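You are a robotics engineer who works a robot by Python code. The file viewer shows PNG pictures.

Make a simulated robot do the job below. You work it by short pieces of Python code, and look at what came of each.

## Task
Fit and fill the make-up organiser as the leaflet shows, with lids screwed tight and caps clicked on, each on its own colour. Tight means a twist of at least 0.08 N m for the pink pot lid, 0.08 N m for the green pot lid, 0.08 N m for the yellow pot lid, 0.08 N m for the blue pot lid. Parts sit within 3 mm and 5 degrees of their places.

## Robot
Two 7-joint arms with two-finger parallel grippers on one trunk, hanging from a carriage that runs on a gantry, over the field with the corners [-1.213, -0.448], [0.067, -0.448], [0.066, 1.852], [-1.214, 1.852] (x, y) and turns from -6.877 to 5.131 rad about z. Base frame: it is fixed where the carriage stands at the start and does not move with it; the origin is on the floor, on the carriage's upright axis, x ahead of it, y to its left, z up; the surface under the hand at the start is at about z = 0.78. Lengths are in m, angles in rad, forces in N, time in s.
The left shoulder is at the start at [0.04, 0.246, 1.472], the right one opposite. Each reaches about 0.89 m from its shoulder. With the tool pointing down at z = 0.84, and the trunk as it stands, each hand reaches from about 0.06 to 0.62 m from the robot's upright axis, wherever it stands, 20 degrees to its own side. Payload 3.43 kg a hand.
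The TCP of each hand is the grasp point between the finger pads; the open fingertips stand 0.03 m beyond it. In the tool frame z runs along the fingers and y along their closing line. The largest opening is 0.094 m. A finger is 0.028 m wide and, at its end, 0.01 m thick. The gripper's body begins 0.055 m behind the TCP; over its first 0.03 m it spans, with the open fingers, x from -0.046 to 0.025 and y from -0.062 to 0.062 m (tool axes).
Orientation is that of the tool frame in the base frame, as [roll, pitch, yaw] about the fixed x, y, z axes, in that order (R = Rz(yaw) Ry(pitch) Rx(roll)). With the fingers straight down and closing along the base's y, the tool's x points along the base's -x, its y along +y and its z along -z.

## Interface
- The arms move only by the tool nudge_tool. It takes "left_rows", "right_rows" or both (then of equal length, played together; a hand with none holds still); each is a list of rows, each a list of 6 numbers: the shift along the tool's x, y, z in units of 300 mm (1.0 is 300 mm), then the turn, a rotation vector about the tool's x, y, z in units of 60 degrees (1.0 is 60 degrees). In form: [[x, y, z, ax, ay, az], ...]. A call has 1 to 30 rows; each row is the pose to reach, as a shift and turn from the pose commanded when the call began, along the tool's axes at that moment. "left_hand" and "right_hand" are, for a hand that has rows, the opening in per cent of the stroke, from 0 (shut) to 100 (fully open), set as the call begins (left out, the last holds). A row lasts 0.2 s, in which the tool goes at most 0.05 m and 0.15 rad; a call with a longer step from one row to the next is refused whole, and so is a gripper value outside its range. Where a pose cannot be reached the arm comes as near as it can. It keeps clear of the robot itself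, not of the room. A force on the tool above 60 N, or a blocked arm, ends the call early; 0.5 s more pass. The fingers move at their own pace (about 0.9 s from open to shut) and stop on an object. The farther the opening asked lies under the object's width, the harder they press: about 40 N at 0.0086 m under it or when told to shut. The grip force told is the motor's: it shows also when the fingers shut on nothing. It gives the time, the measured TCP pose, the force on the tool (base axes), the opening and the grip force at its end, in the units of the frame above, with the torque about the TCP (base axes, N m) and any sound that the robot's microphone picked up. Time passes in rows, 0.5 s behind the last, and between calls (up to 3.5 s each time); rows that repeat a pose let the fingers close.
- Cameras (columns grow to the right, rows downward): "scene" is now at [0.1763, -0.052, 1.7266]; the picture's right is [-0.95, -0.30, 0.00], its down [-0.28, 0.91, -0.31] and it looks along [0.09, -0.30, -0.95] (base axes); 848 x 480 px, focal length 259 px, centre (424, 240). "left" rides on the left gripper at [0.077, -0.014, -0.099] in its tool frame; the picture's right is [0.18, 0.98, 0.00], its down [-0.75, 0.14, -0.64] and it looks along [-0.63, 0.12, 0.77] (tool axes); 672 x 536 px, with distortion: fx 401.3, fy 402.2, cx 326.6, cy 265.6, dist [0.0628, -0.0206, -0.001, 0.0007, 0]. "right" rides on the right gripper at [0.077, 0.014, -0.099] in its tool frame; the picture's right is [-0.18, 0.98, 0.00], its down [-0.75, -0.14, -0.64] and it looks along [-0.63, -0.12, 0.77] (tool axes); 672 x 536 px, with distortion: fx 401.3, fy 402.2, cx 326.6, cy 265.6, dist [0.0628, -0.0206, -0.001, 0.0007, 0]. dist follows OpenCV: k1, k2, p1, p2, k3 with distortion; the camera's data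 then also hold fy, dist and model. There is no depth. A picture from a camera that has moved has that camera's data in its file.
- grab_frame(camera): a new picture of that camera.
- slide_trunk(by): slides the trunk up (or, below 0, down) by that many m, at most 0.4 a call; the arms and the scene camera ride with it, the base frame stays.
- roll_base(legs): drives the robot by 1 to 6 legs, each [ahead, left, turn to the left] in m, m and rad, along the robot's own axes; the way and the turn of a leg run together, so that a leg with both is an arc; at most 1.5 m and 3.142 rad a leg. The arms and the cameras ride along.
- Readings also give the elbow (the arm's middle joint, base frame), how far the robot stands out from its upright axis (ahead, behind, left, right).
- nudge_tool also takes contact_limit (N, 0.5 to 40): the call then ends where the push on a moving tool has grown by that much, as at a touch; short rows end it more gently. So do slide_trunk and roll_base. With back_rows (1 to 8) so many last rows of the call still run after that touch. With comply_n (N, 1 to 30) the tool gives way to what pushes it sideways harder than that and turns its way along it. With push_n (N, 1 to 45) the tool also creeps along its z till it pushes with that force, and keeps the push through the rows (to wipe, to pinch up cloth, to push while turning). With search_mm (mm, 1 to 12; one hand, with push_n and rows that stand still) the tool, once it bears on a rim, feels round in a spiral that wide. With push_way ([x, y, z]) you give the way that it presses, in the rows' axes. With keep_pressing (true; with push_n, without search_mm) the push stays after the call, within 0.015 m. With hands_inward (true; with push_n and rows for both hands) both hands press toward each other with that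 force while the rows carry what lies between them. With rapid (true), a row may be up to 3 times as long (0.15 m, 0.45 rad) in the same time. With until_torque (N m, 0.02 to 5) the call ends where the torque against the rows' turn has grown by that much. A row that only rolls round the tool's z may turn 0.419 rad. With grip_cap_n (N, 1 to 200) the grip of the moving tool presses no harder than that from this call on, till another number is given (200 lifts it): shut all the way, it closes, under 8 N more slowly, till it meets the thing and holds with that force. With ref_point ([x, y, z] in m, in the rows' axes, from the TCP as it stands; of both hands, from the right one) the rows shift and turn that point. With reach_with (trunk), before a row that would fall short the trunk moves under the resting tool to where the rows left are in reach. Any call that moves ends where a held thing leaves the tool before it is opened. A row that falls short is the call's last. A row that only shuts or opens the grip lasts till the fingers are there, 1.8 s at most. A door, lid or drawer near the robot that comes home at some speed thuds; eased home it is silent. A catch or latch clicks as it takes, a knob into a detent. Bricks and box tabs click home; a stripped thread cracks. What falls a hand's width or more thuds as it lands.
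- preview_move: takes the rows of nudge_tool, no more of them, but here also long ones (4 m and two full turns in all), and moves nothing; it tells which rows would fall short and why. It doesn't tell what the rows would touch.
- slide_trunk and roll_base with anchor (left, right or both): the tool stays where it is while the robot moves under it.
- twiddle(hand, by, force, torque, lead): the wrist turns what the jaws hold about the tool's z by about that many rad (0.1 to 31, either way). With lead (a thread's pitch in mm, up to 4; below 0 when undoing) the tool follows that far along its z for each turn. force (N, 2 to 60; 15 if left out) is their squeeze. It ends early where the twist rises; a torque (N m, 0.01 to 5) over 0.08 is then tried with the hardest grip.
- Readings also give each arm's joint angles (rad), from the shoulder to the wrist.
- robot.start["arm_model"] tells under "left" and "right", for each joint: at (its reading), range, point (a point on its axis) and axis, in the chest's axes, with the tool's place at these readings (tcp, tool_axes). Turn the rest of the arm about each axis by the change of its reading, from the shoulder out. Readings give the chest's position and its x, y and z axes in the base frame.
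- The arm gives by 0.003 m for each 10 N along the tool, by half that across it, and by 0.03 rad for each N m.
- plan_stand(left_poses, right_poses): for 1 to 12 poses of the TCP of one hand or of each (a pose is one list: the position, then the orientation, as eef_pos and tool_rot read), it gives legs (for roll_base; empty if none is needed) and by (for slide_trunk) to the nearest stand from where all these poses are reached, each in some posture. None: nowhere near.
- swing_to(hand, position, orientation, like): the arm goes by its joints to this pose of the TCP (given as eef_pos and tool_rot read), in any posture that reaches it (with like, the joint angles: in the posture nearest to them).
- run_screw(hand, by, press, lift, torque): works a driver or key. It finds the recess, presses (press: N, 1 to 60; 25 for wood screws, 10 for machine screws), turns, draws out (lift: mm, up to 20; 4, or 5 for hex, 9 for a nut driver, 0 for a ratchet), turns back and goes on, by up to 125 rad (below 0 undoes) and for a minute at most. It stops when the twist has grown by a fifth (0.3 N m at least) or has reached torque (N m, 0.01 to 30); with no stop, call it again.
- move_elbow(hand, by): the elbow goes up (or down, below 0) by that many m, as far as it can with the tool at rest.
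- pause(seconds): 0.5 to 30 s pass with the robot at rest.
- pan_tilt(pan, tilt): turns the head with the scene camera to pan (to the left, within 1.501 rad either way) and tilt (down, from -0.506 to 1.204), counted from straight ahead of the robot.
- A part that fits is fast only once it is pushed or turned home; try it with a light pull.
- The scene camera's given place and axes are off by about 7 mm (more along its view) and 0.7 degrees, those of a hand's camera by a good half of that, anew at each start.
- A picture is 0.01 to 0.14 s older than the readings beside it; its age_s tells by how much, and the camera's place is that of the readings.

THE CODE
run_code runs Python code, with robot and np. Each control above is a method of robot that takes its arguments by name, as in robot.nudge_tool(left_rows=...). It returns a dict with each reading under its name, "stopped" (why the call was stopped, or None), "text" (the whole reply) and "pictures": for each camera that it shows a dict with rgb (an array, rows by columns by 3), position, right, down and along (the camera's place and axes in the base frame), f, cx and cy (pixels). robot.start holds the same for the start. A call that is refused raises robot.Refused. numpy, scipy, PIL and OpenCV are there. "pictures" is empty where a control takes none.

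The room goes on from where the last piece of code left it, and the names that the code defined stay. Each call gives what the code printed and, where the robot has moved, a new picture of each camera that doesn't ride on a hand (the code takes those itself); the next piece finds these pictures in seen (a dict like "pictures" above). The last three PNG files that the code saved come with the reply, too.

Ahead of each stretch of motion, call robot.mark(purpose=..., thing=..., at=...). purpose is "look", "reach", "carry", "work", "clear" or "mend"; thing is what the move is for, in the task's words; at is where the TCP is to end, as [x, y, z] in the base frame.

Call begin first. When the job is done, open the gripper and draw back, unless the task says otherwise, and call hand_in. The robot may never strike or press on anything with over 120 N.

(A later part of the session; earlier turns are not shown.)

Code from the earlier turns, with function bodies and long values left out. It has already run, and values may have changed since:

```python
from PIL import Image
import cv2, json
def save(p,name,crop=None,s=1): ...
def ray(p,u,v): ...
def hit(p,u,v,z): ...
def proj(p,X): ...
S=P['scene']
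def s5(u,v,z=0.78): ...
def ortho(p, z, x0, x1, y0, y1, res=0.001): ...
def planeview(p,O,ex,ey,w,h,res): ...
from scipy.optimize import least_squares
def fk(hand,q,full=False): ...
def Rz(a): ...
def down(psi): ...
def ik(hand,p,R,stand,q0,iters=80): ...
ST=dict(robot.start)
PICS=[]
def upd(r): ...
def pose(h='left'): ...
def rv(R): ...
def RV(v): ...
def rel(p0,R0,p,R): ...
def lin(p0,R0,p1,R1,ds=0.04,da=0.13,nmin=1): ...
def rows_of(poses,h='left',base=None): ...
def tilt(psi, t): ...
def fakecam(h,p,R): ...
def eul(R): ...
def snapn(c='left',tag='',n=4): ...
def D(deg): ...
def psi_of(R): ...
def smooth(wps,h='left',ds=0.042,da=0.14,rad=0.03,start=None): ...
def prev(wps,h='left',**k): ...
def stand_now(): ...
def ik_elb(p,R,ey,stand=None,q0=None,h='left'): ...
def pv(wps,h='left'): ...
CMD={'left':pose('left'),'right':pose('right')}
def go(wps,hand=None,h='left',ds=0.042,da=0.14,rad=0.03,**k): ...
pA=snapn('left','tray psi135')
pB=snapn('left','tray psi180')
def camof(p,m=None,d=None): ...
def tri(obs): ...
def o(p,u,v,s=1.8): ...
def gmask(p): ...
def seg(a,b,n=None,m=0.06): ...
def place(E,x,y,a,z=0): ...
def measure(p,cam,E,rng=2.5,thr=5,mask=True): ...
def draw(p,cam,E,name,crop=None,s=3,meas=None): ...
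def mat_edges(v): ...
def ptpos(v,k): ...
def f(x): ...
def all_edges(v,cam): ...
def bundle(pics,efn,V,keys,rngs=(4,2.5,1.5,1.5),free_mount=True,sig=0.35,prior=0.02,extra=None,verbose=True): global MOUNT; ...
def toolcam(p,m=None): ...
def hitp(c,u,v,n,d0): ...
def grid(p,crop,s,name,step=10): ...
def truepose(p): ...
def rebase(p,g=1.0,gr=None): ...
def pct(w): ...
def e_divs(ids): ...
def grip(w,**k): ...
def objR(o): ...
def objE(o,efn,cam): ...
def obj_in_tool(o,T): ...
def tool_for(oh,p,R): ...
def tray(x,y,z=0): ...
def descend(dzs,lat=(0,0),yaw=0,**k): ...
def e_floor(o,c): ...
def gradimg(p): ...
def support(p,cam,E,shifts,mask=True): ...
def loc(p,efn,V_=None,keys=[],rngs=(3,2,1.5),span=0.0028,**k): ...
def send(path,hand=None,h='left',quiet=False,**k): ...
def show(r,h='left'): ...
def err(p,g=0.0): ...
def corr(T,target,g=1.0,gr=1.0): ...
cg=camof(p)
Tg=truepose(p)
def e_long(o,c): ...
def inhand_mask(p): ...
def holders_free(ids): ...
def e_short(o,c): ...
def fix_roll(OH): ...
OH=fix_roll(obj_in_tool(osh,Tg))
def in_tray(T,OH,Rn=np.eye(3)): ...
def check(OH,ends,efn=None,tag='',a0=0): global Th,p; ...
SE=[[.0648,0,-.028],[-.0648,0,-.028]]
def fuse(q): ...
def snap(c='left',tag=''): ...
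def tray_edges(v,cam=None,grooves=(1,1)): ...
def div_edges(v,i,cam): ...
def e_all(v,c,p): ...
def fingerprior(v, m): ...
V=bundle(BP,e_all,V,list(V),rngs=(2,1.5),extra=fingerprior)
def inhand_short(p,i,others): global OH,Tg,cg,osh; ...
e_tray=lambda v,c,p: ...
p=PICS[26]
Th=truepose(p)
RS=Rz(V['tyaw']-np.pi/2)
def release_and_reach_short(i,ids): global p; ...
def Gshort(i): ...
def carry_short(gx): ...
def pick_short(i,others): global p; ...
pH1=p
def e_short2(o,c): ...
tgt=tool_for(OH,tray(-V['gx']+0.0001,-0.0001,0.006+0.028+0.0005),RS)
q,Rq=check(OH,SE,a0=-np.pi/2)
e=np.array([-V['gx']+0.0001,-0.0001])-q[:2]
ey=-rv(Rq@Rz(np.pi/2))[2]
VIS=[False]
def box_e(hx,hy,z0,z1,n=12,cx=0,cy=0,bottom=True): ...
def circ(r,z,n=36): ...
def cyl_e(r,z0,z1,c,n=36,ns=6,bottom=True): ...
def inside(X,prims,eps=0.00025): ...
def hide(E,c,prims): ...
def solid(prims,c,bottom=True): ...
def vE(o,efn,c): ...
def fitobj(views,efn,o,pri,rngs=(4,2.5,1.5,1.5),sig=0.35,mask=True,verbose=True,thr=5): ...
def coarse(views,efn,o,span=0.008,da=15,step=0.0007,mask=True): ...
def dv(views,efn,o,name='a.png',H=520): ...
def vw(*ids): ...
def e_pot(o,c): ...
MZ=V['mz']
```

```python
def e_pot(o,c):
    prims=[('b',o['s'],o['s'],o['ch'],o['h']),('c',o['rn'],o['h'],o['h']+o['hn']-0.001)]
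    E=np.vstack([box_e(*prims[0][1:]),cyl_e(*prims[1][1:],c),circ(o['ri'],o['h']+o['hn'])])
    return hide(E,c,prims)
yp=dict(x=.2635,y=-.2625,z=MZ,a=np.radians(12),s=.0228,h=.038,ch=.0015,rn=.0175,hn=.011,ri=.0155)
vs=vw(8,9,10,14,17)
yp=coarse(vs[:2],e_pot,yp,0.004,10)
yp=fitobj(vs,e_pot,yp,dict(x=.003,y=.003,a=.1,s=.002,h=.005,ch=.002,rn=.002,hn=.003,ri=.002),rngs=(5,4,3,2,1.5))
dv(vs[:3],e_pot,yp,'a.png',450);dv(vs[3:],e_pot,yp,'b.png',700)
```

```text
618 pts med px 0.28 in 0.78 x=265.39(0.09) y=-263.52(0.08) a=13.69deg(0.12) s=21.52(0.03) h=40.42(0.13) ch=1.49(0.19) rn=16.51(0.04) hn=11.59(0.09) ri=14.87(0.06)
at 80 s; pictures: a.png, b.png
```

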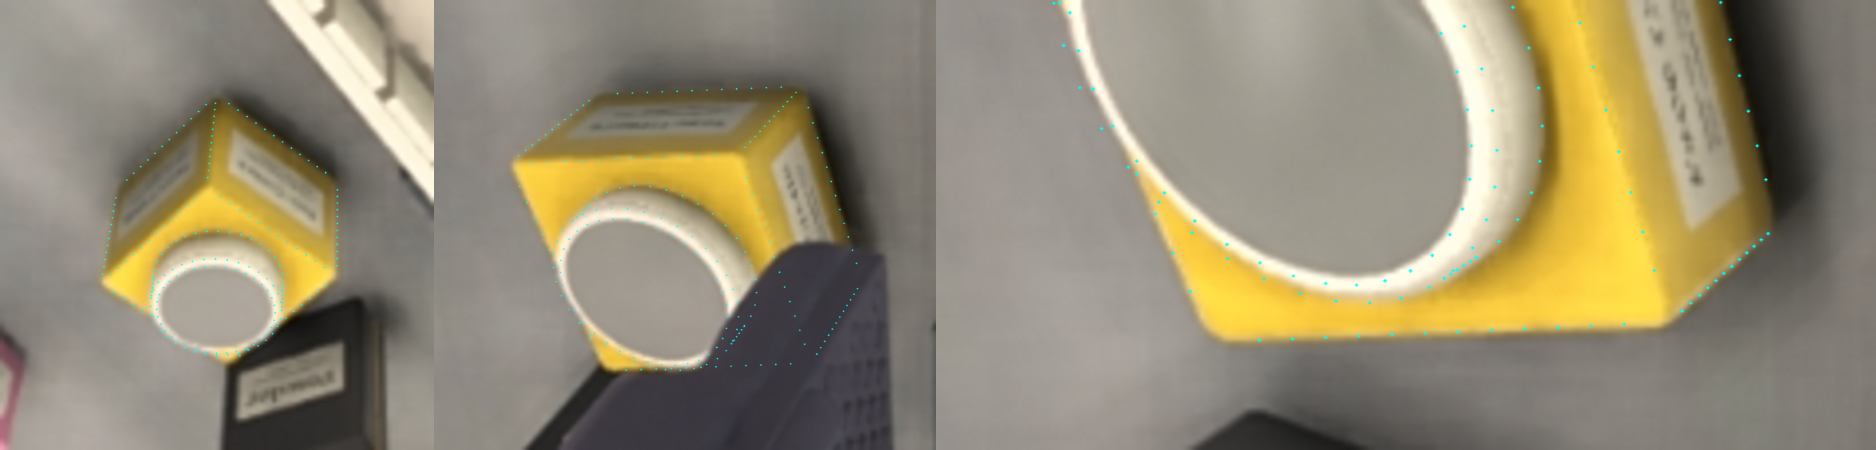

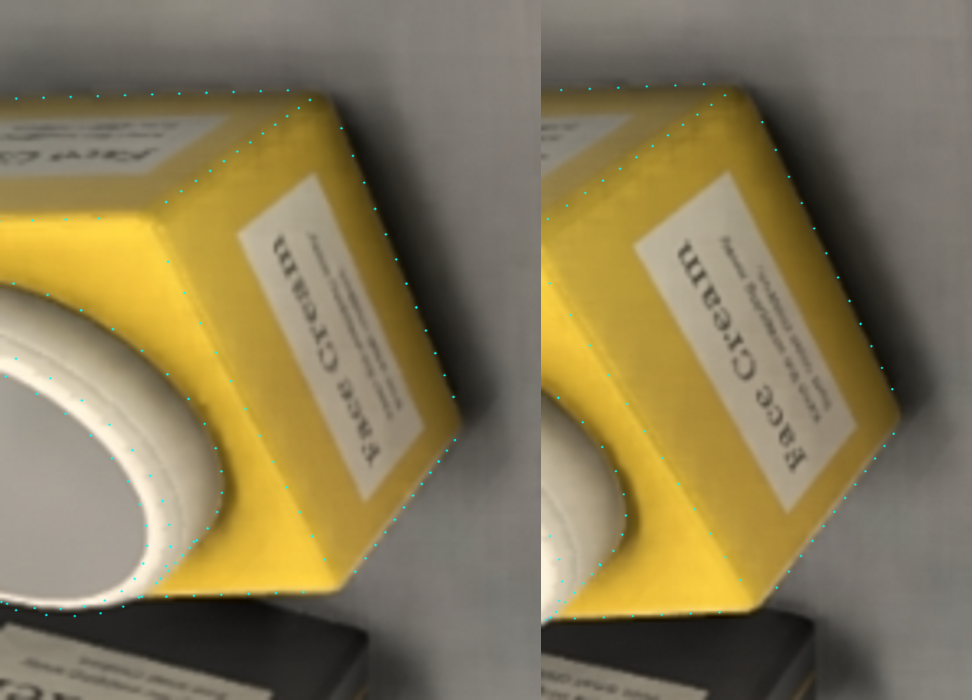

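```python
def fit_scene(ps):
    ps=dict(ps);E=np.vstack([mat_edges(V),tray_edges(V,None,(0,0))[:56],tray_edges(V,None,(0,0))[80:136]]);x=np.zeros(6)
    def cam(x):
        c=dict(ps);R=RV(x[3:]);c['position']=ps['position']+x[:3]
        for k in('right','down','along'): c[k]=R@ps[k]
        return c
    for rng in(4,3,2,1.2):
        q,n,ok,b=measure(ps,cam(x),E,rng,8,False)
        x=least_squares(lambda x:np.r_[((proj(cam(x),E[ok,:3])-q[ok])*n[ok]).sum(1)/0.3,x/[.007,.007,.01,.012,.012,.012]],x,loss='cauchy',x_scale=1e-3).x
    print(x*1000);return cam(x)
S3=fit_scene(snapn('scene','map',8));S0=fit_scene(S)
def og(c,z,name,x0=-0.12,x1=0.62,y0=-0.5,y1=-0.02,res=0.0005):
    im=ortho(c,z,x0,x1,y0,y1,res).copy()
    for x in np.arange(np.ceil(x0/.05)*.05,x1,0.05):
        u=int((x1-x)/res);cv2.line(im,(u,0),(u,12),(255,0,0));cv2.putText(im,'%.2f'%x,(u-15,24),0,0.4,(255,0,0))
    for y in np.arange(np.ceil(y0/.05)*.05,y1,0.05):
        v=int((y-y0)/res);cv2.line(im,(0,v),(12,v),(255,0,0));cv2.putText(im,'%.2f'%y,(14,v+4),0,0.4,(255,0,0))
    save(im,name)
og(S3,MZ,'a.png');og(S0,MZ,'b.png')
print(S3['position'],S0['position'])
```

```text
[-1.974   2.9717 -8.3893 -1.8229 -2.3912  3.3427]
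[ -8.3546   6.749  -13.1732  -6.1426  -9.093    3.871 ]
[ 0.0468 -0.1877  1.8017] [ 0.1679 -0.0453  1.7134]
at 80 s; pictures: a.png, b.png
```

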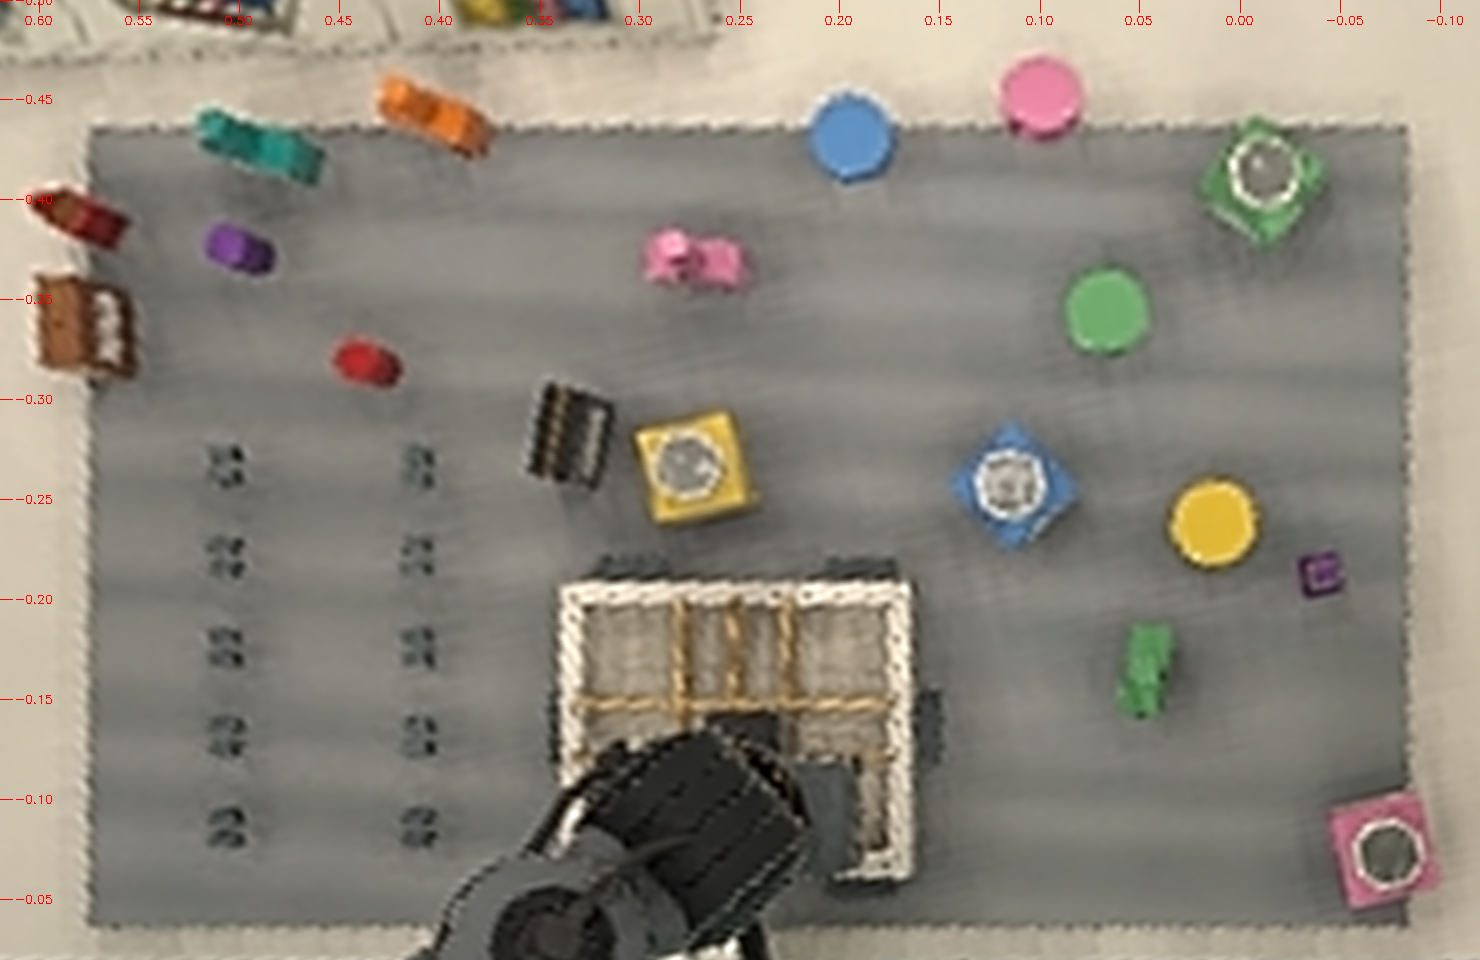

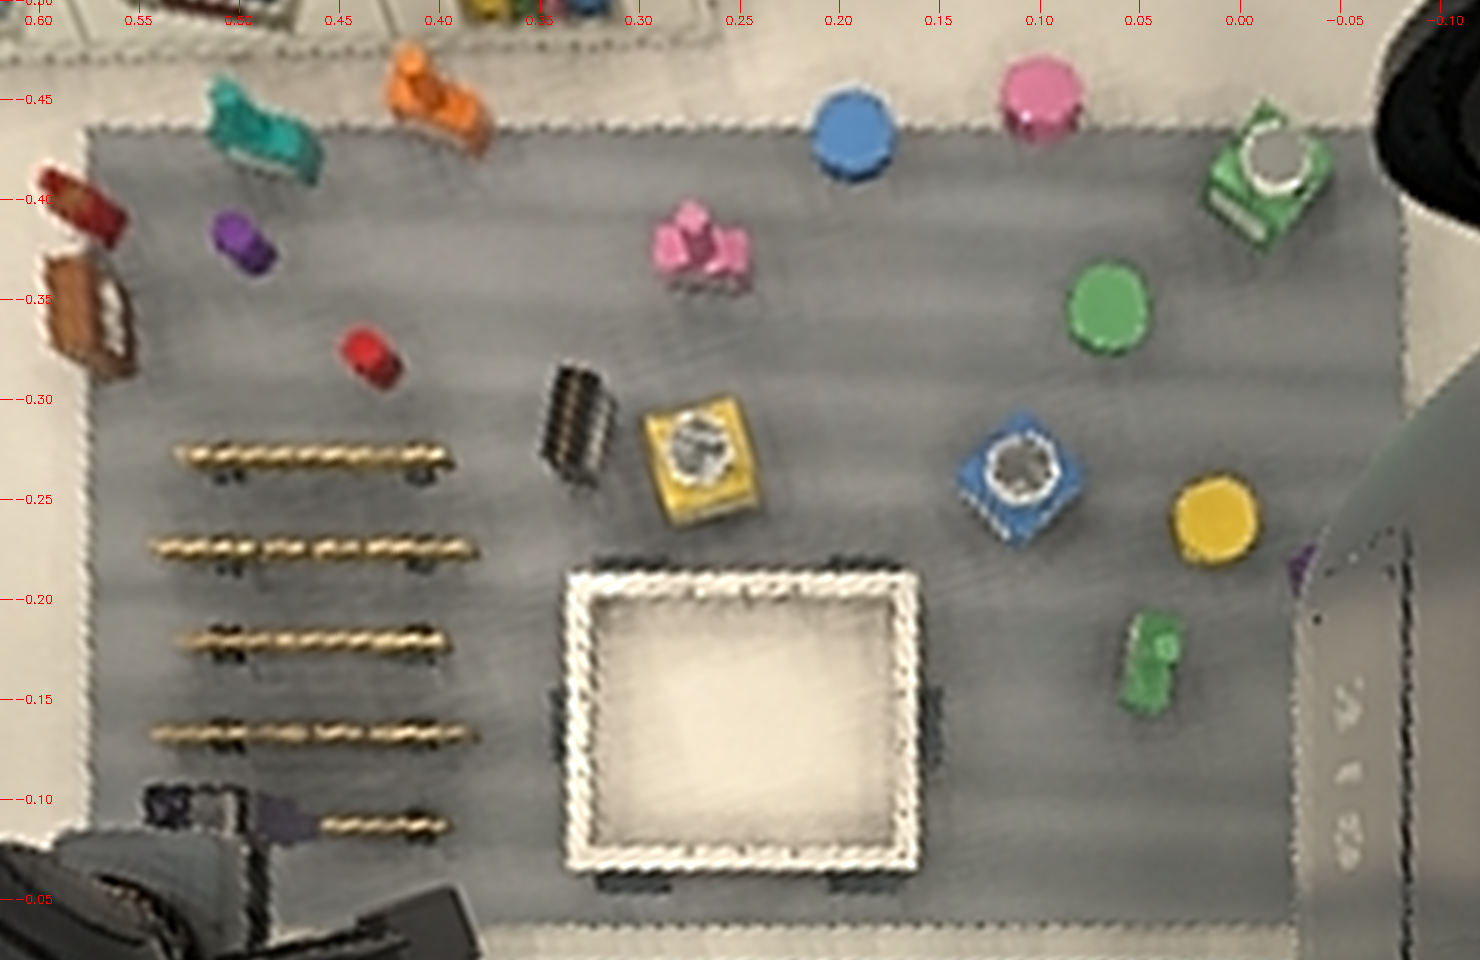

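```python
c,Rc=CMD['left'];CMD['left']=(c+[.0002,.0004,0.0002],RV([0,-.002,0])@Rc);c,Rc=CMD['left']
robot.mark(purpose='clear',thing='short divider',at=(c+[0,0,0.05]).tolist())
grip(0.016,quiet=True)
go([(c+[0,0,0.035],Rc),(np.array([0.232,-0.125,0.905]),D(94))],ds=0.035,rad=0.015)
p=snapn('left','grid');loc(p,lambda v,c,p:tray_edges(v,None,(0,0)));err(p,0.3);pG=p
DIV=[]
for s in(1,-1):
    t_=tray(0,s*V['gy'],0.006);o_=fitobj([(p,camof(p))],e_long,dict(x=t_[0],y=t_[1],z=t_[2],a=V['tyaw'],L=V['dL']),dict(x=.001,y=.001,a=.01,z=.001,ry=.02));print('  off',(np.array([o_['x'],o_['y'],o_['z']])-t_)*1000);DIV.append(o_)
for s in(1,0,-1):
    t_=tray(s*V['gx'],0,0.006);o_=fitobj([(p,camof(p))],e_short,dict(x=t_[0],y=t_[1],z=t_[2],a=V['tyaw']+np.pi/2,L=V['dS']),dict(x=.001,y=.001,a=.01,z=.001,rx=.02));print('  off',(np.array([o_['x'],o_['y'],o_['z']])-t_)*1000);DIV.append(o_)
save(p,'a.png',(0,0,672,380),2)
```

```text
t 81.8 p [ 0.2321 -0.1249  0.9038] psi 94.14 F [-0.5, -0.4, -0.3] M [-0.04, 0.01, 0.02] w 0.016 gf 0.3 q [-0.641, 0.419, -0.464, 1.857, -0.058, -1.108, 0.869]
   meas-cmd mm [ 0.1  0.1 -1.2] mrad [3.  0.8 2.4] chest z 1.5533
3 112 med px 0.16981164529626425
2 112 med px 0.1555505955109757
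1.5 112 med px 0.17016766878656364

40 112 [ 0.58 -0.14  0.38  0.54 -0.84 -1.51]
true [ 0.2327 -0.1253  0.9044] psi 93.99 | true-cmd mm [ 0.7  -0.3  -0.63] mrad [ 3.3 -0.  -0.1]
112 pts med px 0.11 in 0.92 x=246.34(0.11) y=-124.22(0.13) a=0.17deg(0.13) z=822.67(0.30) ry=0.41(5.19)
  off [ 0.0348 -0.6335 -0.8102]
85 pts med px 0.08 in 0.96 x=246.30(0.14) y=-150.32(0.18) a=0.26deg(0.20) z=822.89(0.31) ry=-2.07(5.85)
  off [-0.0421 -0.6952 -0.588 ]
77 pts med px 0.17 in 0.97 x=272.65(0.31) y=-136.04(0.22) a=89.93deg(0.32) z=823.19(0.93) rx=-1.86(16.59)
  off [ 0.3234  0.5325 -0.2926]
127 pts med px 0.16 in 0.95 x=246.48(0.15) y=-137.41(0.21) a=89.79deg(0.12) z=824.01(0.82) rx=-20.46(10.05)
  off [ 0.1577 -0.7976  0.5315]
64 pts med px 0.16 in 0.88 x=220.70(0.10) y=-136.88(0.22) a=90.04deg(0.14) z=823.58(0.97) rx=1.19(19.51)
  off [ 0.3815 -0.2314  0.1022]
at 82 s; pictures: scene, a.png
```

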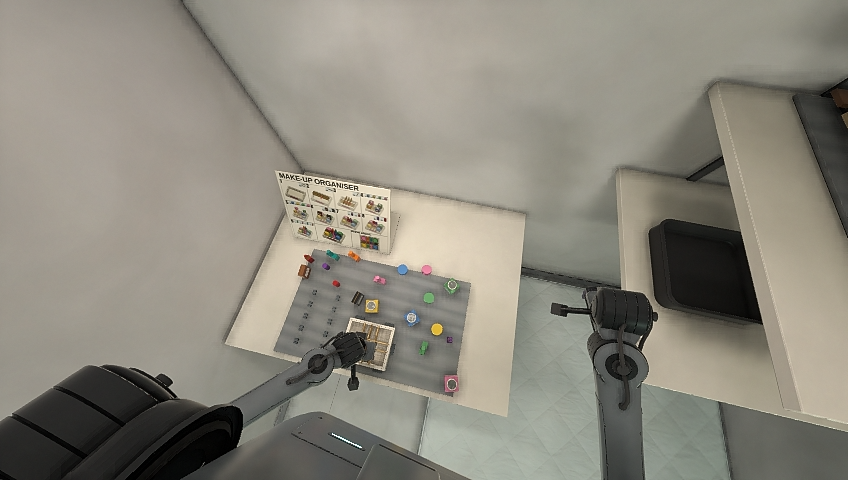

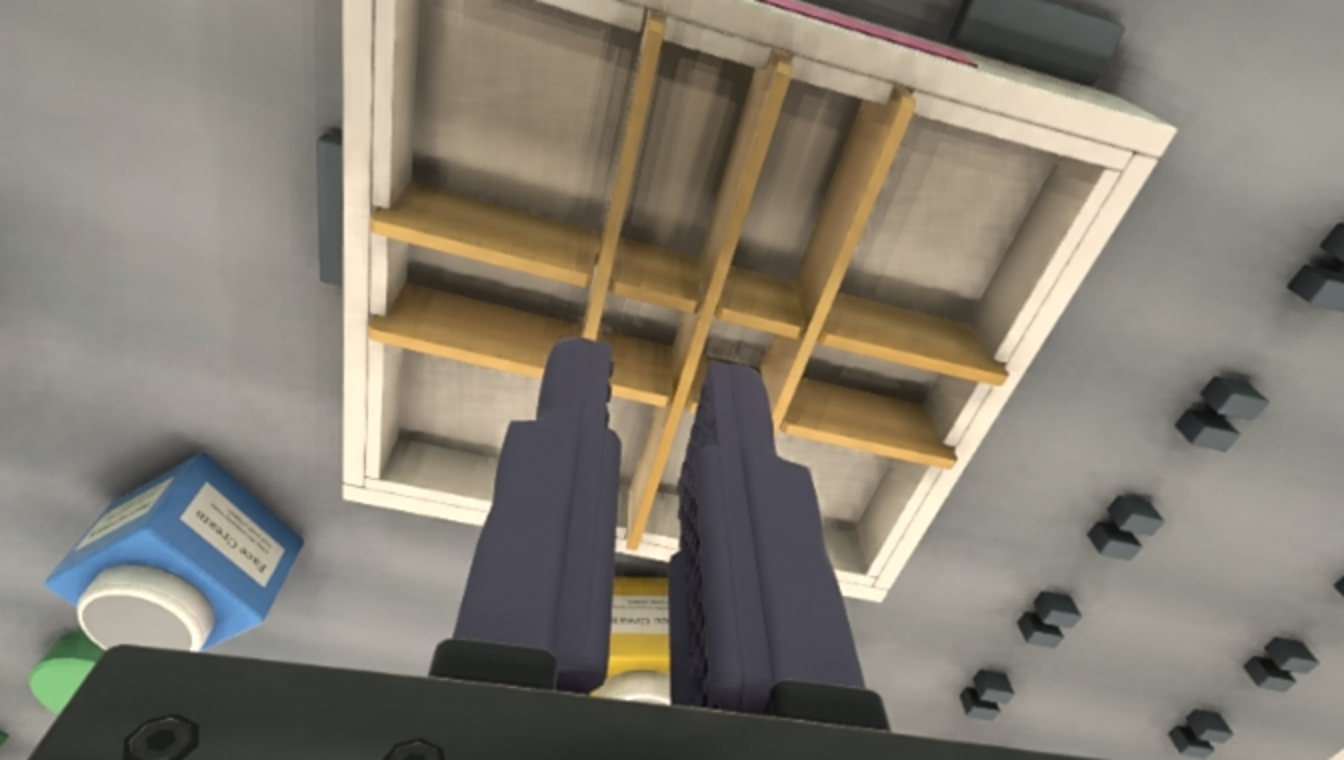

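```python
TIP=0.0295
def nearest_psi(a,psi0,sym=90):
    d=np.degrees(a);return d+sym*np.round((psi0-d)/sym)
def pot_grasp(o,psi0,depth=0.0095):
    return np.array([o['x'],o['y'],o['z']+o['h']-depth+TIP]),D(nearest_psi(o['a'],psi0))
G,RG=pot_grasp(yp,100)
robot.mark(purpose='reach',thing='yellow pot',at=G.tolist())
go([(G+[0,0,0.05],RG),(G+[0,0,0.016],RG)],hand=pct(0.060),ds=0.03,rad=0.02)
p=snapn('left','at yellow pot');p['d']=np.zeros(6)
y2=fitobj([(p,camof(p))],e_pot,yp,dict(x=.002,y=.002,a=.03,z=.001),rngs=(5,3,2,1.5))
draw(p,camof(p),vE(y2,e_pot,camof(p)),'a.png',(100,0,572,380),3);
```

```text
t 83.7 p [ 0.2655 -0.2626  0.8625] psi 103.36 F [-0.6, 0.2, 0.5] M [0.02, -0.03, 0.02] w 0.0601 gf 0.0 q [-0.356, 0.204, -0.143, 1.532, -0.339, -1.126, 0.881]
   meas-cmd mm [ 0.11  0.92 -0.97] mrad [ 3.3  3.5 -5.7] chest z 1.5535
173 pts med px 0.46 in 0.58 x=265.40(0.06) y=-263.23(0.10) a=13.26deg(0.20) z=786.05(0.19)
at 84 s; pictures: scene, a.png
```

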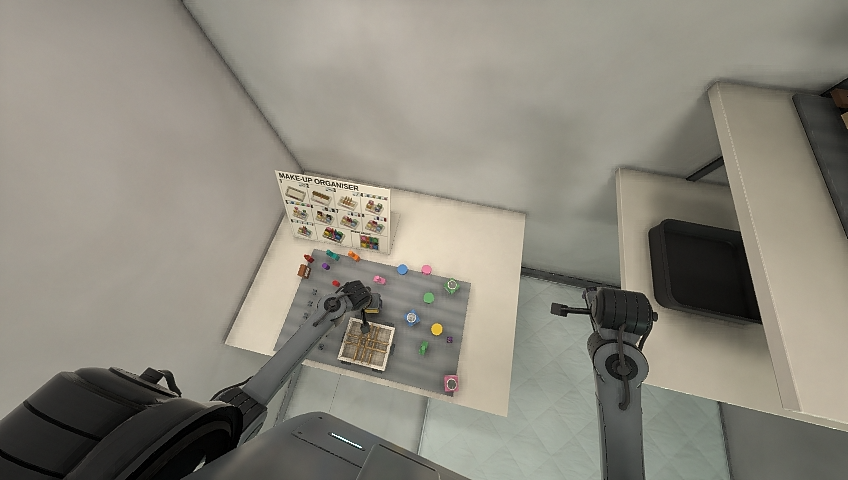

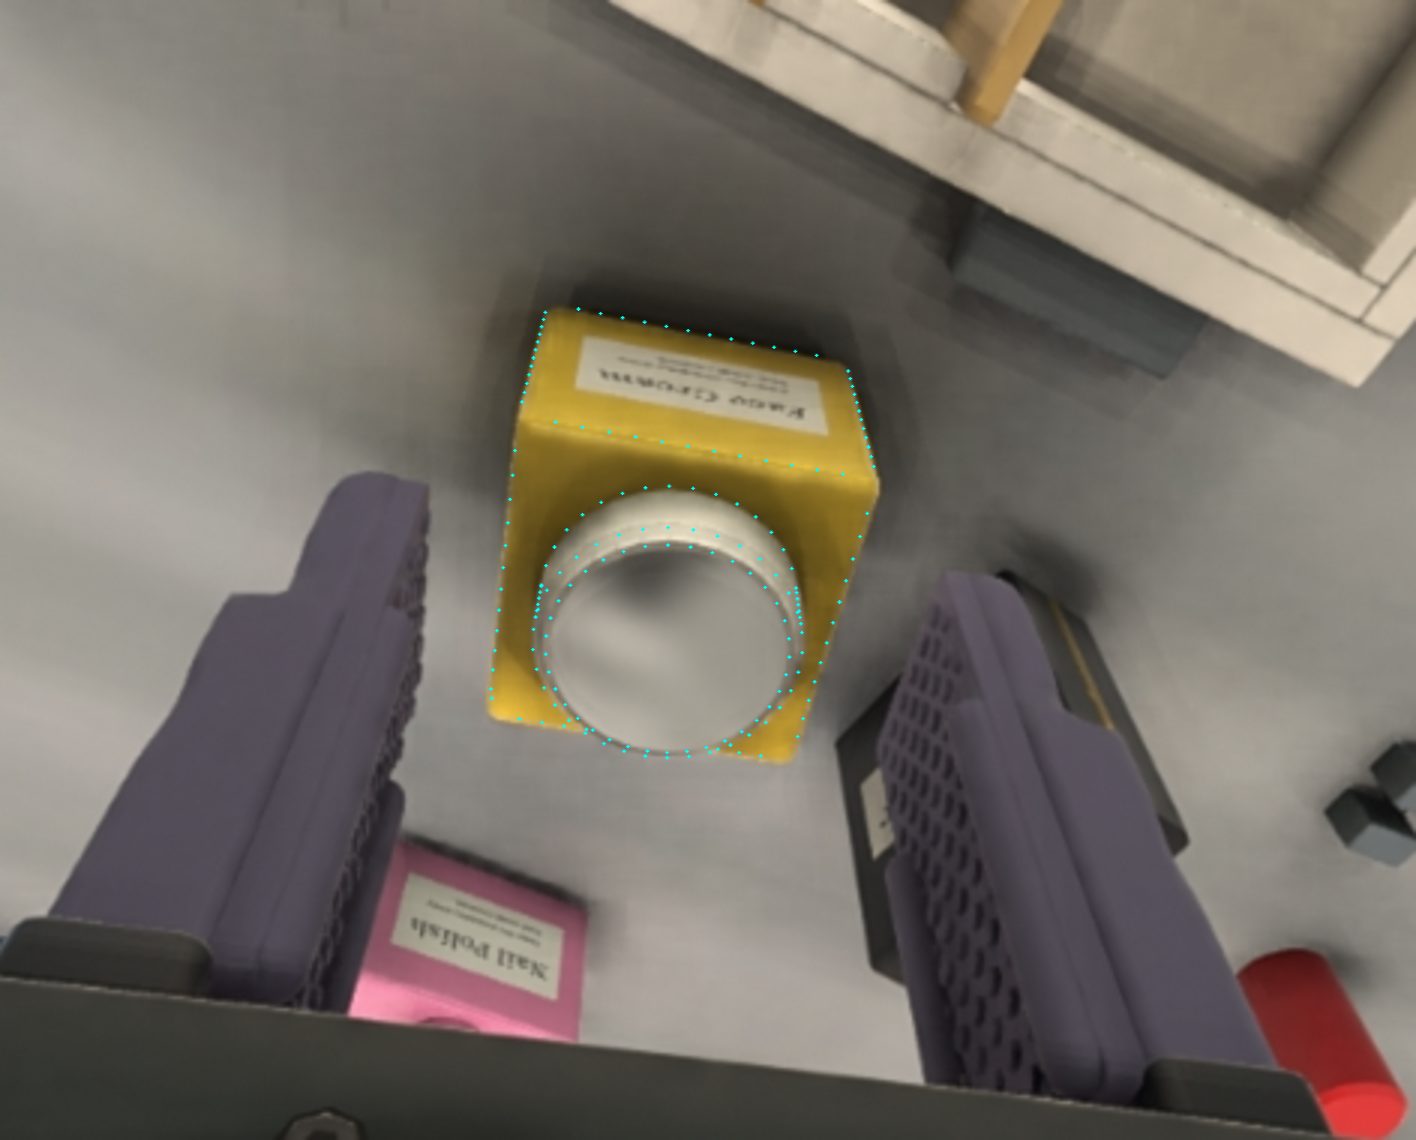

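```python
def rbox_e(hx,hy,z0,z1,rb,c,n=12,crease=True,bottom=True):
    L=[];ax=np.eye(3);cen=np.array([0,0,(z0+z1)/2]);hs=np.array([hx,hy,(z1-z0)/2])
    for k in range(3):
        i,j=[m for m in range(3) if m!=k]
        for si in(1,-1):
            for sj in(1,-1):
                n1,n2=si*ax[i],sj*ax[j];m0=cen+n1*(hs[i]-rb)+n2*(hs[j]-rb)
                E=seg(m0-ax[k]*hs[k],m0+ax[k]*hs[k],n,.1)
                v=c-m0;f1=v@n1-rb>0;f2=v@n2-rb>0;out=(n1+n2)/np.sqrt(2)
                if f1 and f2: nn=out
                else:
                    nn=np.cross(ax[k],v);nn/=np.linalg.norm(nn);nn*=np.sign(nn@out)
                E[:,:3]+=rb*nn
                if VIS[0] and ((not f1 and not f2) or (f1 and f2 and not crease) or (not bottom and k!=2 and sj==-1)): E[:]=np.nan
                L.append(E)
    return np.vstack(L)
def hide(E,c,prims,eps=0.0006):
    if not VIS[0]: return E
    d=c-E[:,:3];d/=np.linalg.norm(d,axis=1)[:,None];t=np.arange(0.0005,0.09,0.0007)
    with np.errstate(invalid='ignore'): h=inside(E[:,None,:3]+t[None,:,None]*d[:,None,:],prims,eps).any(1)
    E=E.copy();E[h]=np.nan;return E
def pot_prims(o): return [('b',o['s'],o['s'],0,o['h']),('c',o['rn'],o['h']-.002,o['h']+o['hn'])]
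def e_pot(o,c):
    n=cyl_e(o['rn'],o['h'],o['h']+o['hn']-0.0015,c)[36:]
    E=np.vstack([rbox_e(o['s'],o['s'],0,o['h'],0.001,c,crease=False),n,circ(o['ri'],o['h']+o['hn'])])
    E[:144+48]=hide(E[:144+48],c,pot_prims(o),0.0004);return E
loc(p,lambda v,c,p:tray_edges(v,None,(0,0)),verbose=False);err(p)
vs=vw(8,9,10,14,17,p['id'])
yp=fitobj(vs,e_pot,dict(yp,s=.022,h=.04,hn=.012),dict(x=.003,y=.003,a=.1,s=.002,h=.005,rn=.002,hn=.003,ri=.002),rngs=(3,2,1.5,1.5))
dv([vs[1],vs[3],vs[5]],e_pot,yp,'a.png',600)
y2=fitobj([(p,camof(p))],e_pot,yp,dict(x=.002,y=.002,a=.03,z=.001),rngs=(3,2,1.5))
```

```text
true [ 0.2654 -0.2623  0.8632] psi 103.40 | true-cmd mm [ 0.01  1.24 -0.31] mrad [ 3.3  3.3 -5. ]
537 pts med px 0.25 in 0.79 x=265.62(0.04) y=-263.70(0.05) a=13.02deg(0.15) s=21.70(0.03) h=40.44(0.10) rn=16.71(0.04) hn=11.10(0.11) ri=14.90(0.04)
128 pts med px 0.35 in 0.81 x=265.33(0.06) y=-263.47(0.11) a=13.39deg(0.21) z=787.35(0.22)
at 84 s; pictures: a.png
```

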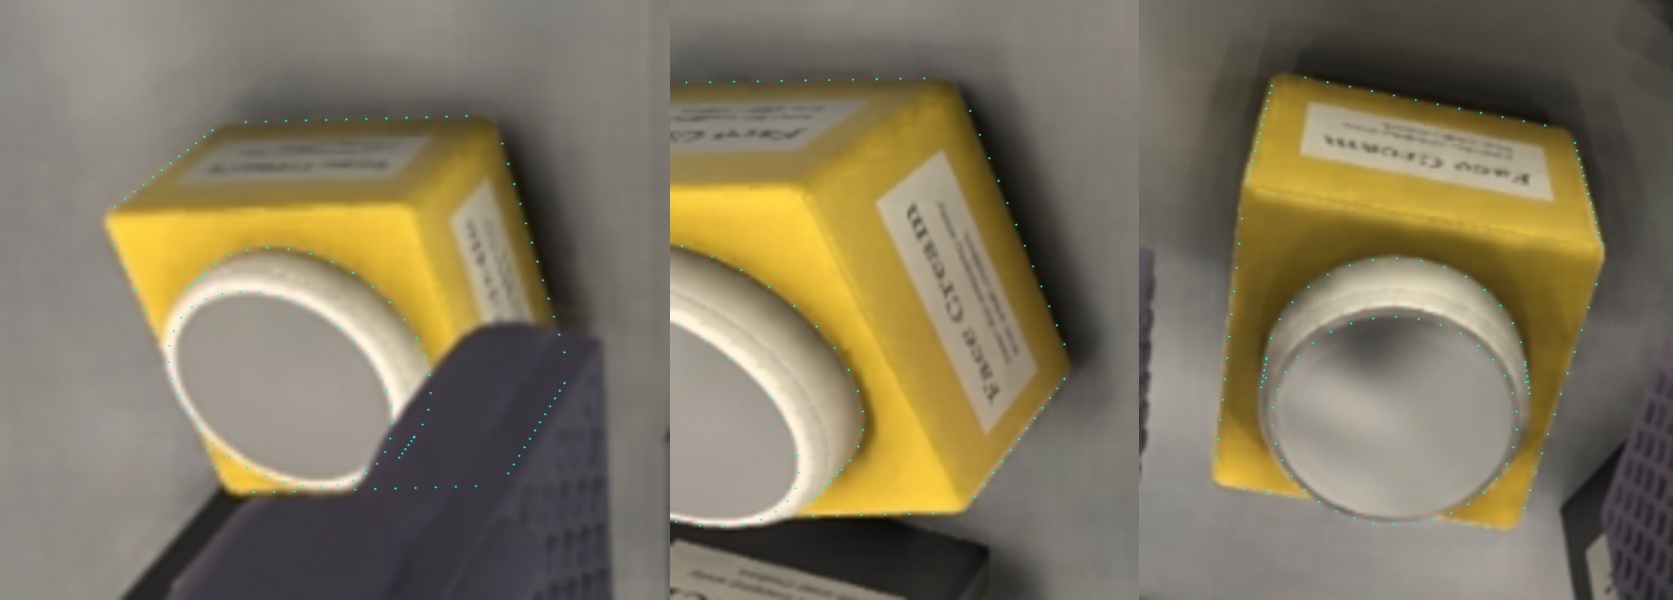

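```python
PLACED={}
def world_hide(E,c,objs):
    E=E.copy();bad=np.zeros(len(E),bool);t=np.arange(0.001,0.12,0.001)
    for ob,pf in objs:
        R=objR(ob);o0=np.array([ob['x'],ob['y'],ob['z']]);X=(E[:,:3]-o0)@R;cl=R.T@(c['position']-o0)
        d=cl-X;d/=np.linalg.norm(d,axis=1)[:,None]
        bad|=inside(X[:,None]+t[None,:,None]*d[:,None],pf(ob),-0.001).any(1)
    return bad
def grid_edges():
    L=[];t=0.00155;z=0.0058
    for y0 in(V['gy']-.0003,-V['gy']-.0004):
        for s in(1,-1):
            for a,b in((-.075,-.03),(-.022,-.004),(.004,.022),(.03,.075)): L.append(seg((a,y0+s*t,z),(b,y0+s*t,z),int((b-a)/.008),.1))
    for x0 in(V['gx']+.0003,.0002,-V['gx']+.0003):
        for s in(1,-1):
            for a,b in((-.062,-.017),(-.009,.009),(.017,.062)): L.append(seg((x0+s*t,a,z),(x0+s*t,b,z),int((b-a)/.008),.1))
    return place(np.vstack(L),V['tx'],V['ty'],V['tyaw'],V['tz'])
HELD=[None]
def held_obj(T):
    ob,pf,oh=HELD[0];pw=T[0]+T[1]@oh[0];Rw=T[1]@oh[1];q=dict(ob);q.update(x=pw[0],y=pw[1],z=pw[2],a=np.arctan2(Rw[1,0],Rw[0,0]),rx=0,ry=0);return q,pf
def loc_tray(p,verbose=False):
    p['d']=np.zeros(6);c=camof(p);E=np.vstack([tray_edges(V,None,(0,0)),grid_edges()])
    objs=list(PLACED.values())+([held_obj((p['tcp'],p['R']))] if HELD[0] else [])
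    E=E[~world_hide(E,c,objs)];E=np.vstack([E,mat_edges(V)]);p['E']=E
    loc(p,lambda v,c,p:E,verbose=verbose)
def check(ends=(),a0=0,tag=''):
    global p,Th
    p=snapn('left',tag);loc_tray(p);err(p);Th=truepose(p);OH=HELD[0][2]
    q,Rq=in_tray(Th,OH);print('obj in tray mm',(q*1000).round(2),'mrad',(rv(Rq@Rz(-a0))*1000).round(1),' n',len(p['meas']),'d',(p['d']*1000).round(1))
    return q,Rq
def grasp_fit(o,efn,pf,pri,tag,fit_mask=None):
    global p,cg,Tg
    p=snapn('left',tag);p['d']=np.zeros(6);cg=camof(p);Tg=truepose(p)
    o2=fitobj([(p,cg)],efn,o,pri,rngs=(4,3,2,1.5));OH=obj_in_tool(o2,Tg);HELD[0]=(o2,pf,OH)
    Rr=OH[1].T;print('in hand',(OH[0]*1000).round(2),'tool yaw vs obj',round(psi_of(objR(o2).T@Tg[1]),2))
    return o2
G,RG=pot_grasp(y2,100)
send(lin(*CMD['left'],*corr(truepose(p),(G,RG),0.6,0.5),ds=0.009),quiet=True)
grip(0)
y3=grasp_fit(y2,e_pot,pot_prims,dict(x=.002,y=.002,a=.02,z=.001),'holding yellow')
draw(p,cg,vE(y3,e_pot,cg),'a.png',(150,0,522,380),3);
```

```text
t 85.6 p [ 0.2639 -0.2645  0.8485] psi 103.42 F [-0.9, -0.1, 0.3] M [0.0, -0.02, 0.01] w 0.0428 gf 39.9 q [-0.33, 0.218, -0.187, 1.471, -0.288, -1.084, 0.874]
   meas-cmd mm [-1.45 -0.27  0.4 ] mrad [-1.6 -5.9 -4.6] chest z 1.5535
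122 pts med px 0.42 in 0.71 x=264.45(0.07) y=-264.21(0.10) a=13.96deg(0.25) z=787.12(0.20)
in hand [ 0.54 -0.26 61.33] tool yaw vs obj 89.48
at 86 s; pictures: scene, a.png
```

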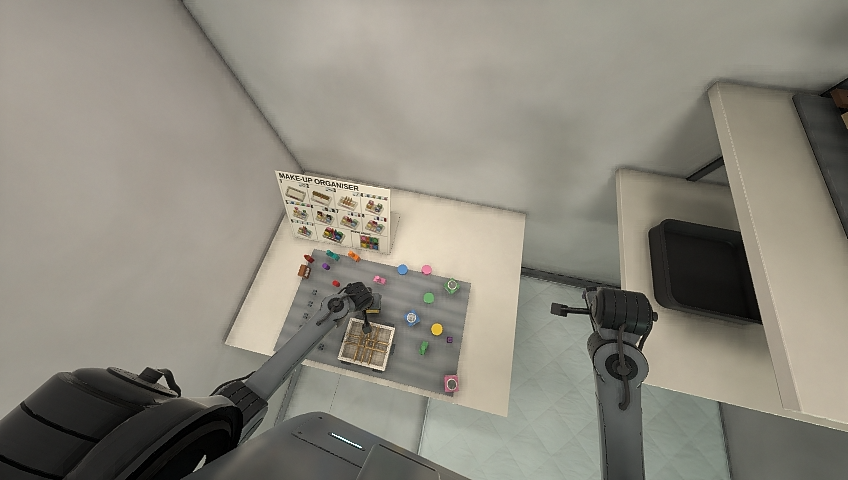

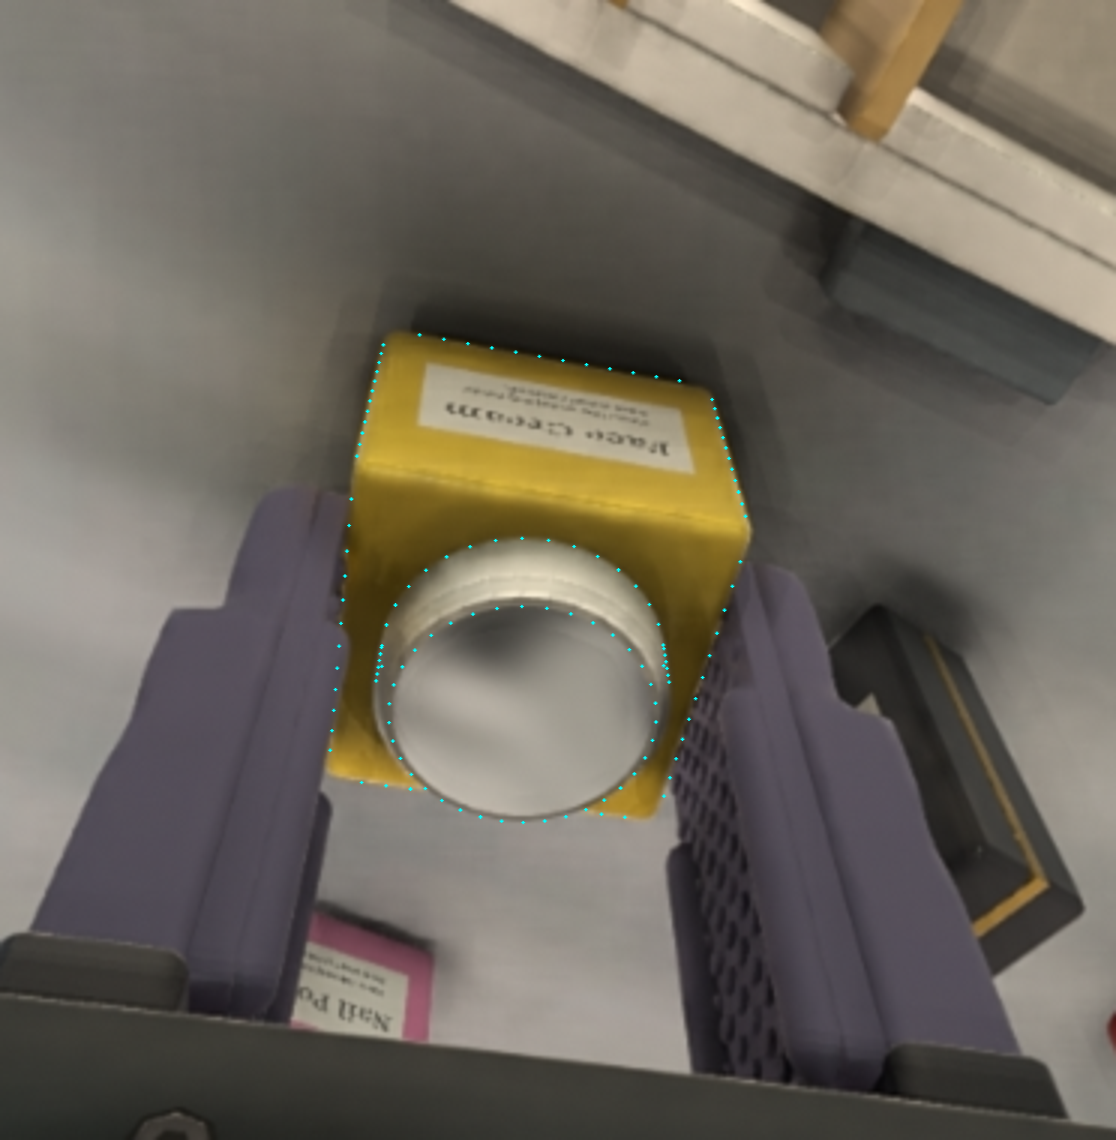

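```python
def square_held(center_y=True):
    ob,pf,(t,R)=HELD[0];a=np.round(psi_of(R.T)/90)*90;R0=D(a).T;w=rv(R@R0.T);w[0]=0;w[2]=0
    t=t.copy()
    if center_y: t[1]*=0.5
    HELD[0]=(ob,pf,(t,RV(w)@R0));return a
FLOOR=-0.022;DTOP=0.006
CELL={}
for n,sx,sy in(('yellow',1,1),('blue',-1,1),('pink',1,-1),('green',-1,-1)): CELL[n]=(sx*0.05105+0.00015,sy*0.03805-0.00015)
def carry(thing,cell,psi,zb,lift,via=(),over=0.012,zend=FLOOR,ds=0.035):
    """carry the held thing so that its origin is zb over the rim at the cell; returns its yaw in the tray"""
    OH=HELD[0][2];a0=np.radians(psi-np.round(psi_of(OH[1].T)/90)*90) if HELD[0][0].get('square',True) else np.radians(psi-psi_of(OH[1].T))
    Ht,HR=tool_for(OH,tray(cell[0],cell[1],zb),Rz(V['tyaw']+a0));c,Rc=CMD['left']
    robot.mark(purpose='carry',thing=thing,at=(Ht+[0,0,zend-zb]).tolist())
    top=max(c[2]+lift,Ht[2]+over)
    go([(np.r_[c[:2],top],Rc)]+list(via)+[(np.r_[Ht[:2],top],HR),(Ht,HR)],ds=ds,rad=0.012)
    return a0
square_held()
a0=carry('yellow pot',CELL['yellow'],90,DTOP+0.003,0.052)
q,Rq=check(a0=a0);print(np.array(CELL['yellow'])*1000)
draw(p,camof(p),p['E'],'a.png',(0,0,672,380),2,p['meas']);
```

```text
t 87.7 p [ 0.2983 -0.0978  0.8879] psi 90.07 F [-0.3, 0.3, -1.1] M [0.0, 0.03, 0.03] w 0.0428 gf 40.2 q [-0.773, 0.449, -0.297, 1.827, -0.155, -0.955, 0.785]
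   meas-cmd mm [0.71 1.03 0.09] mrad [ 3.7 -3.6 -0.3] chest z 1.5531
true [ 0.2979 -0.0981  0.8884] psi 90.01 | true-cmd mm [0.35 0.75 0.6 ] mrad [ 3.2 -1.5 -1.3]
obj in tray mm [51.64 38.84  9.6 ] mrad [ 3.2 -1.5 -1.3]  n 199 d [-0.4 -0.1  0.7 -0.1  0.7 -0.6]
[51.2 37.9]
at 88 s; pictures: scene, a.png
```

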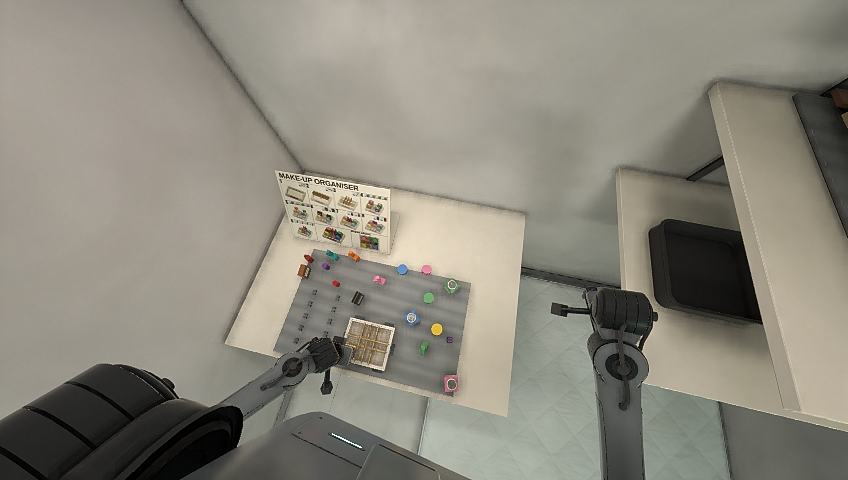

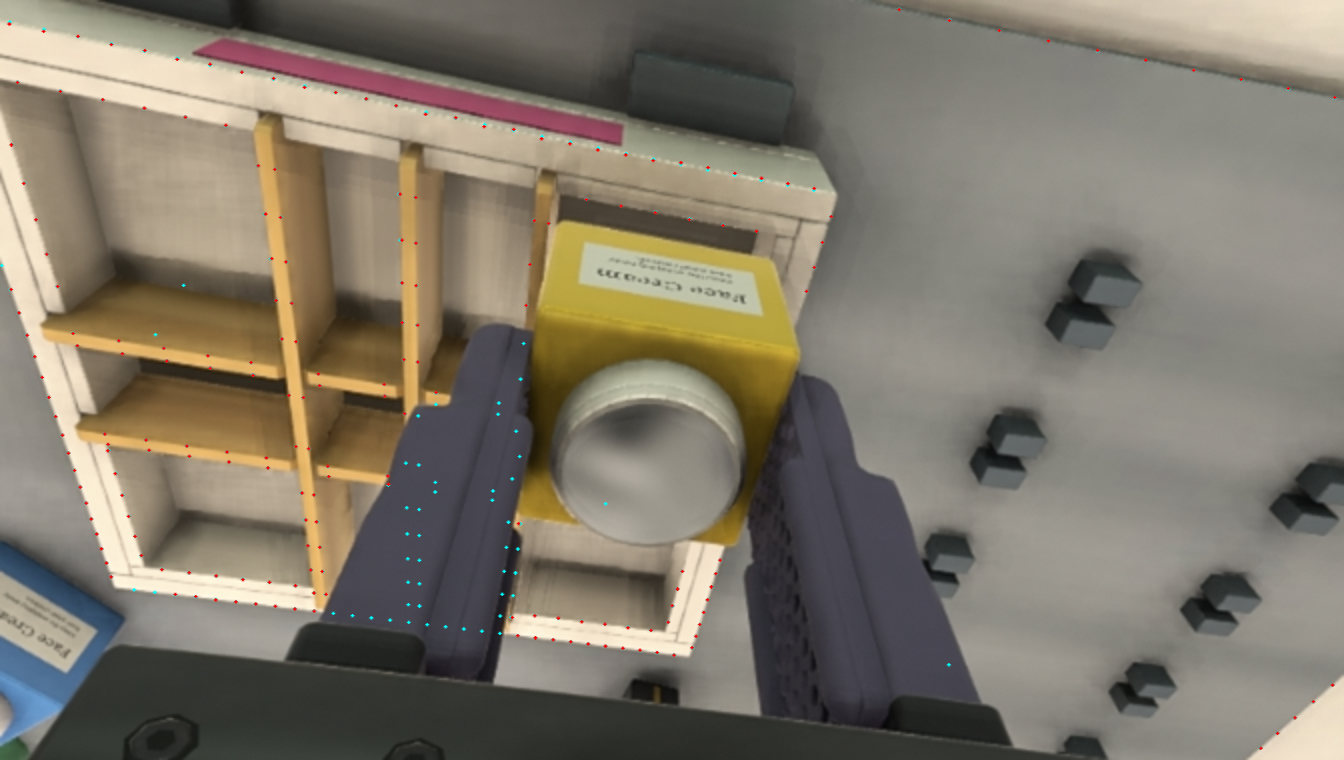

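```python
def lower(q,Rq,cell,a0,zend=FLOOR,g=0.6,lim=5,slow=(DTOP,0.0),fast=4.5):
    e=(np.array(cell)-q[:2])*g;ey=-rv(Rq@Rz(-a0))[2];ey=0.4*ey if abs(ey)<0.008 else 0.8*ey
    tot=(q[2]-zend)*1000;marks=[(q[2]-z)*1000 for z in slow]+[tot];dz=[];z=0
    while z<tot+3.4:
        near=min([m-z for m in marks if m-z>-2.5] or [0])
        z+= 1.3 if near<3 else min(fast,near-1.7);dz.append(z)
    return descend(dz,lat=tuple(e),yaw=ey,contact_limit=lim)
lower(q,Rq,CELL['yellow'],a0)
q,Rq=check(a0=a0)
bp=dict(yp,x=.1115,y=-.254,a=np.radians(46));vs=vw(8,40)
bp=coarse(vs,e_pot,bp,0.005,8);bp=fitobj(vs,e_pot,bp,dict(x=.003,y=.003,a=.1,s=.001,h=.003,rn=.002,hn=.002,ri=.002));dv(vs,e_pot,bp,'a.png')
gp=dict(yp,x=-.0105,y=-.4025,a=np.radians(40));vs=vw(6,7)
gp=coarse(vs,e_pot,gp,0.005,12);gp=fitobj(vs,e_pot,gp,dict(x=.003,y=.003,a=.1,s=.001,h=.003,rn=.002,hn=.002,ri=.002));dv(vs,e_pot,gp,'b.png')
```

```text
t 91.6 p [ 0.2973 -0.099   0.857 ] psi 90.07 F [-0.3, -0.3, 0.1] M [-0.04, -0.02, 0.04] w 0.0428 gf 39.9 q [-0.709, 0.422, -0.332, 1.7, -0.126, -0.894, 0.757]
   >> ["stopped in row 17 (left hand): the force on the tool changed by as much as was asked; the commanded pose now lies on the row's line, as far along as the tool got"]
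   meas-cmd mm [-0.03  0.39  0.02] mrad [ 1.7 -3.6 -0.8] chest z 1.553
true [ 0.2975 -0.0991  0.8564] psi 90.07 | true-cmd mm [ 0.14  0.33 -0.57] mrad [ 2.8 -3.1 -0.8]
obj in tray mm [ 51.27  37.84 -22.4 ] mrad [ 2.8 -3.1 -0.2]  n 133 d [-0.4  0.1 -0.4  0.6  0.6  0.6]
180 pts med px 0.27 in 0.81 x=111.48(0.06) y=-255.17(0.11) a=42.76deg(0.32) s=21.42(0.05) h=41.59(0.21) rn=16.80(0.10) hn=10.27(0.43) ri=15.19(0.25)
275 pts med px 0.19 in 0.82 x=-10.38(0.06) y=-404.32(0.25) a=52.57deg(0.39) s=21.62(0.12) h=37.83(0.95) rn=16.66(0.09) hn=12.46(0.51) ri=15.26(0.10)
at 92 s; pictures: scene, a.png, b.png
```

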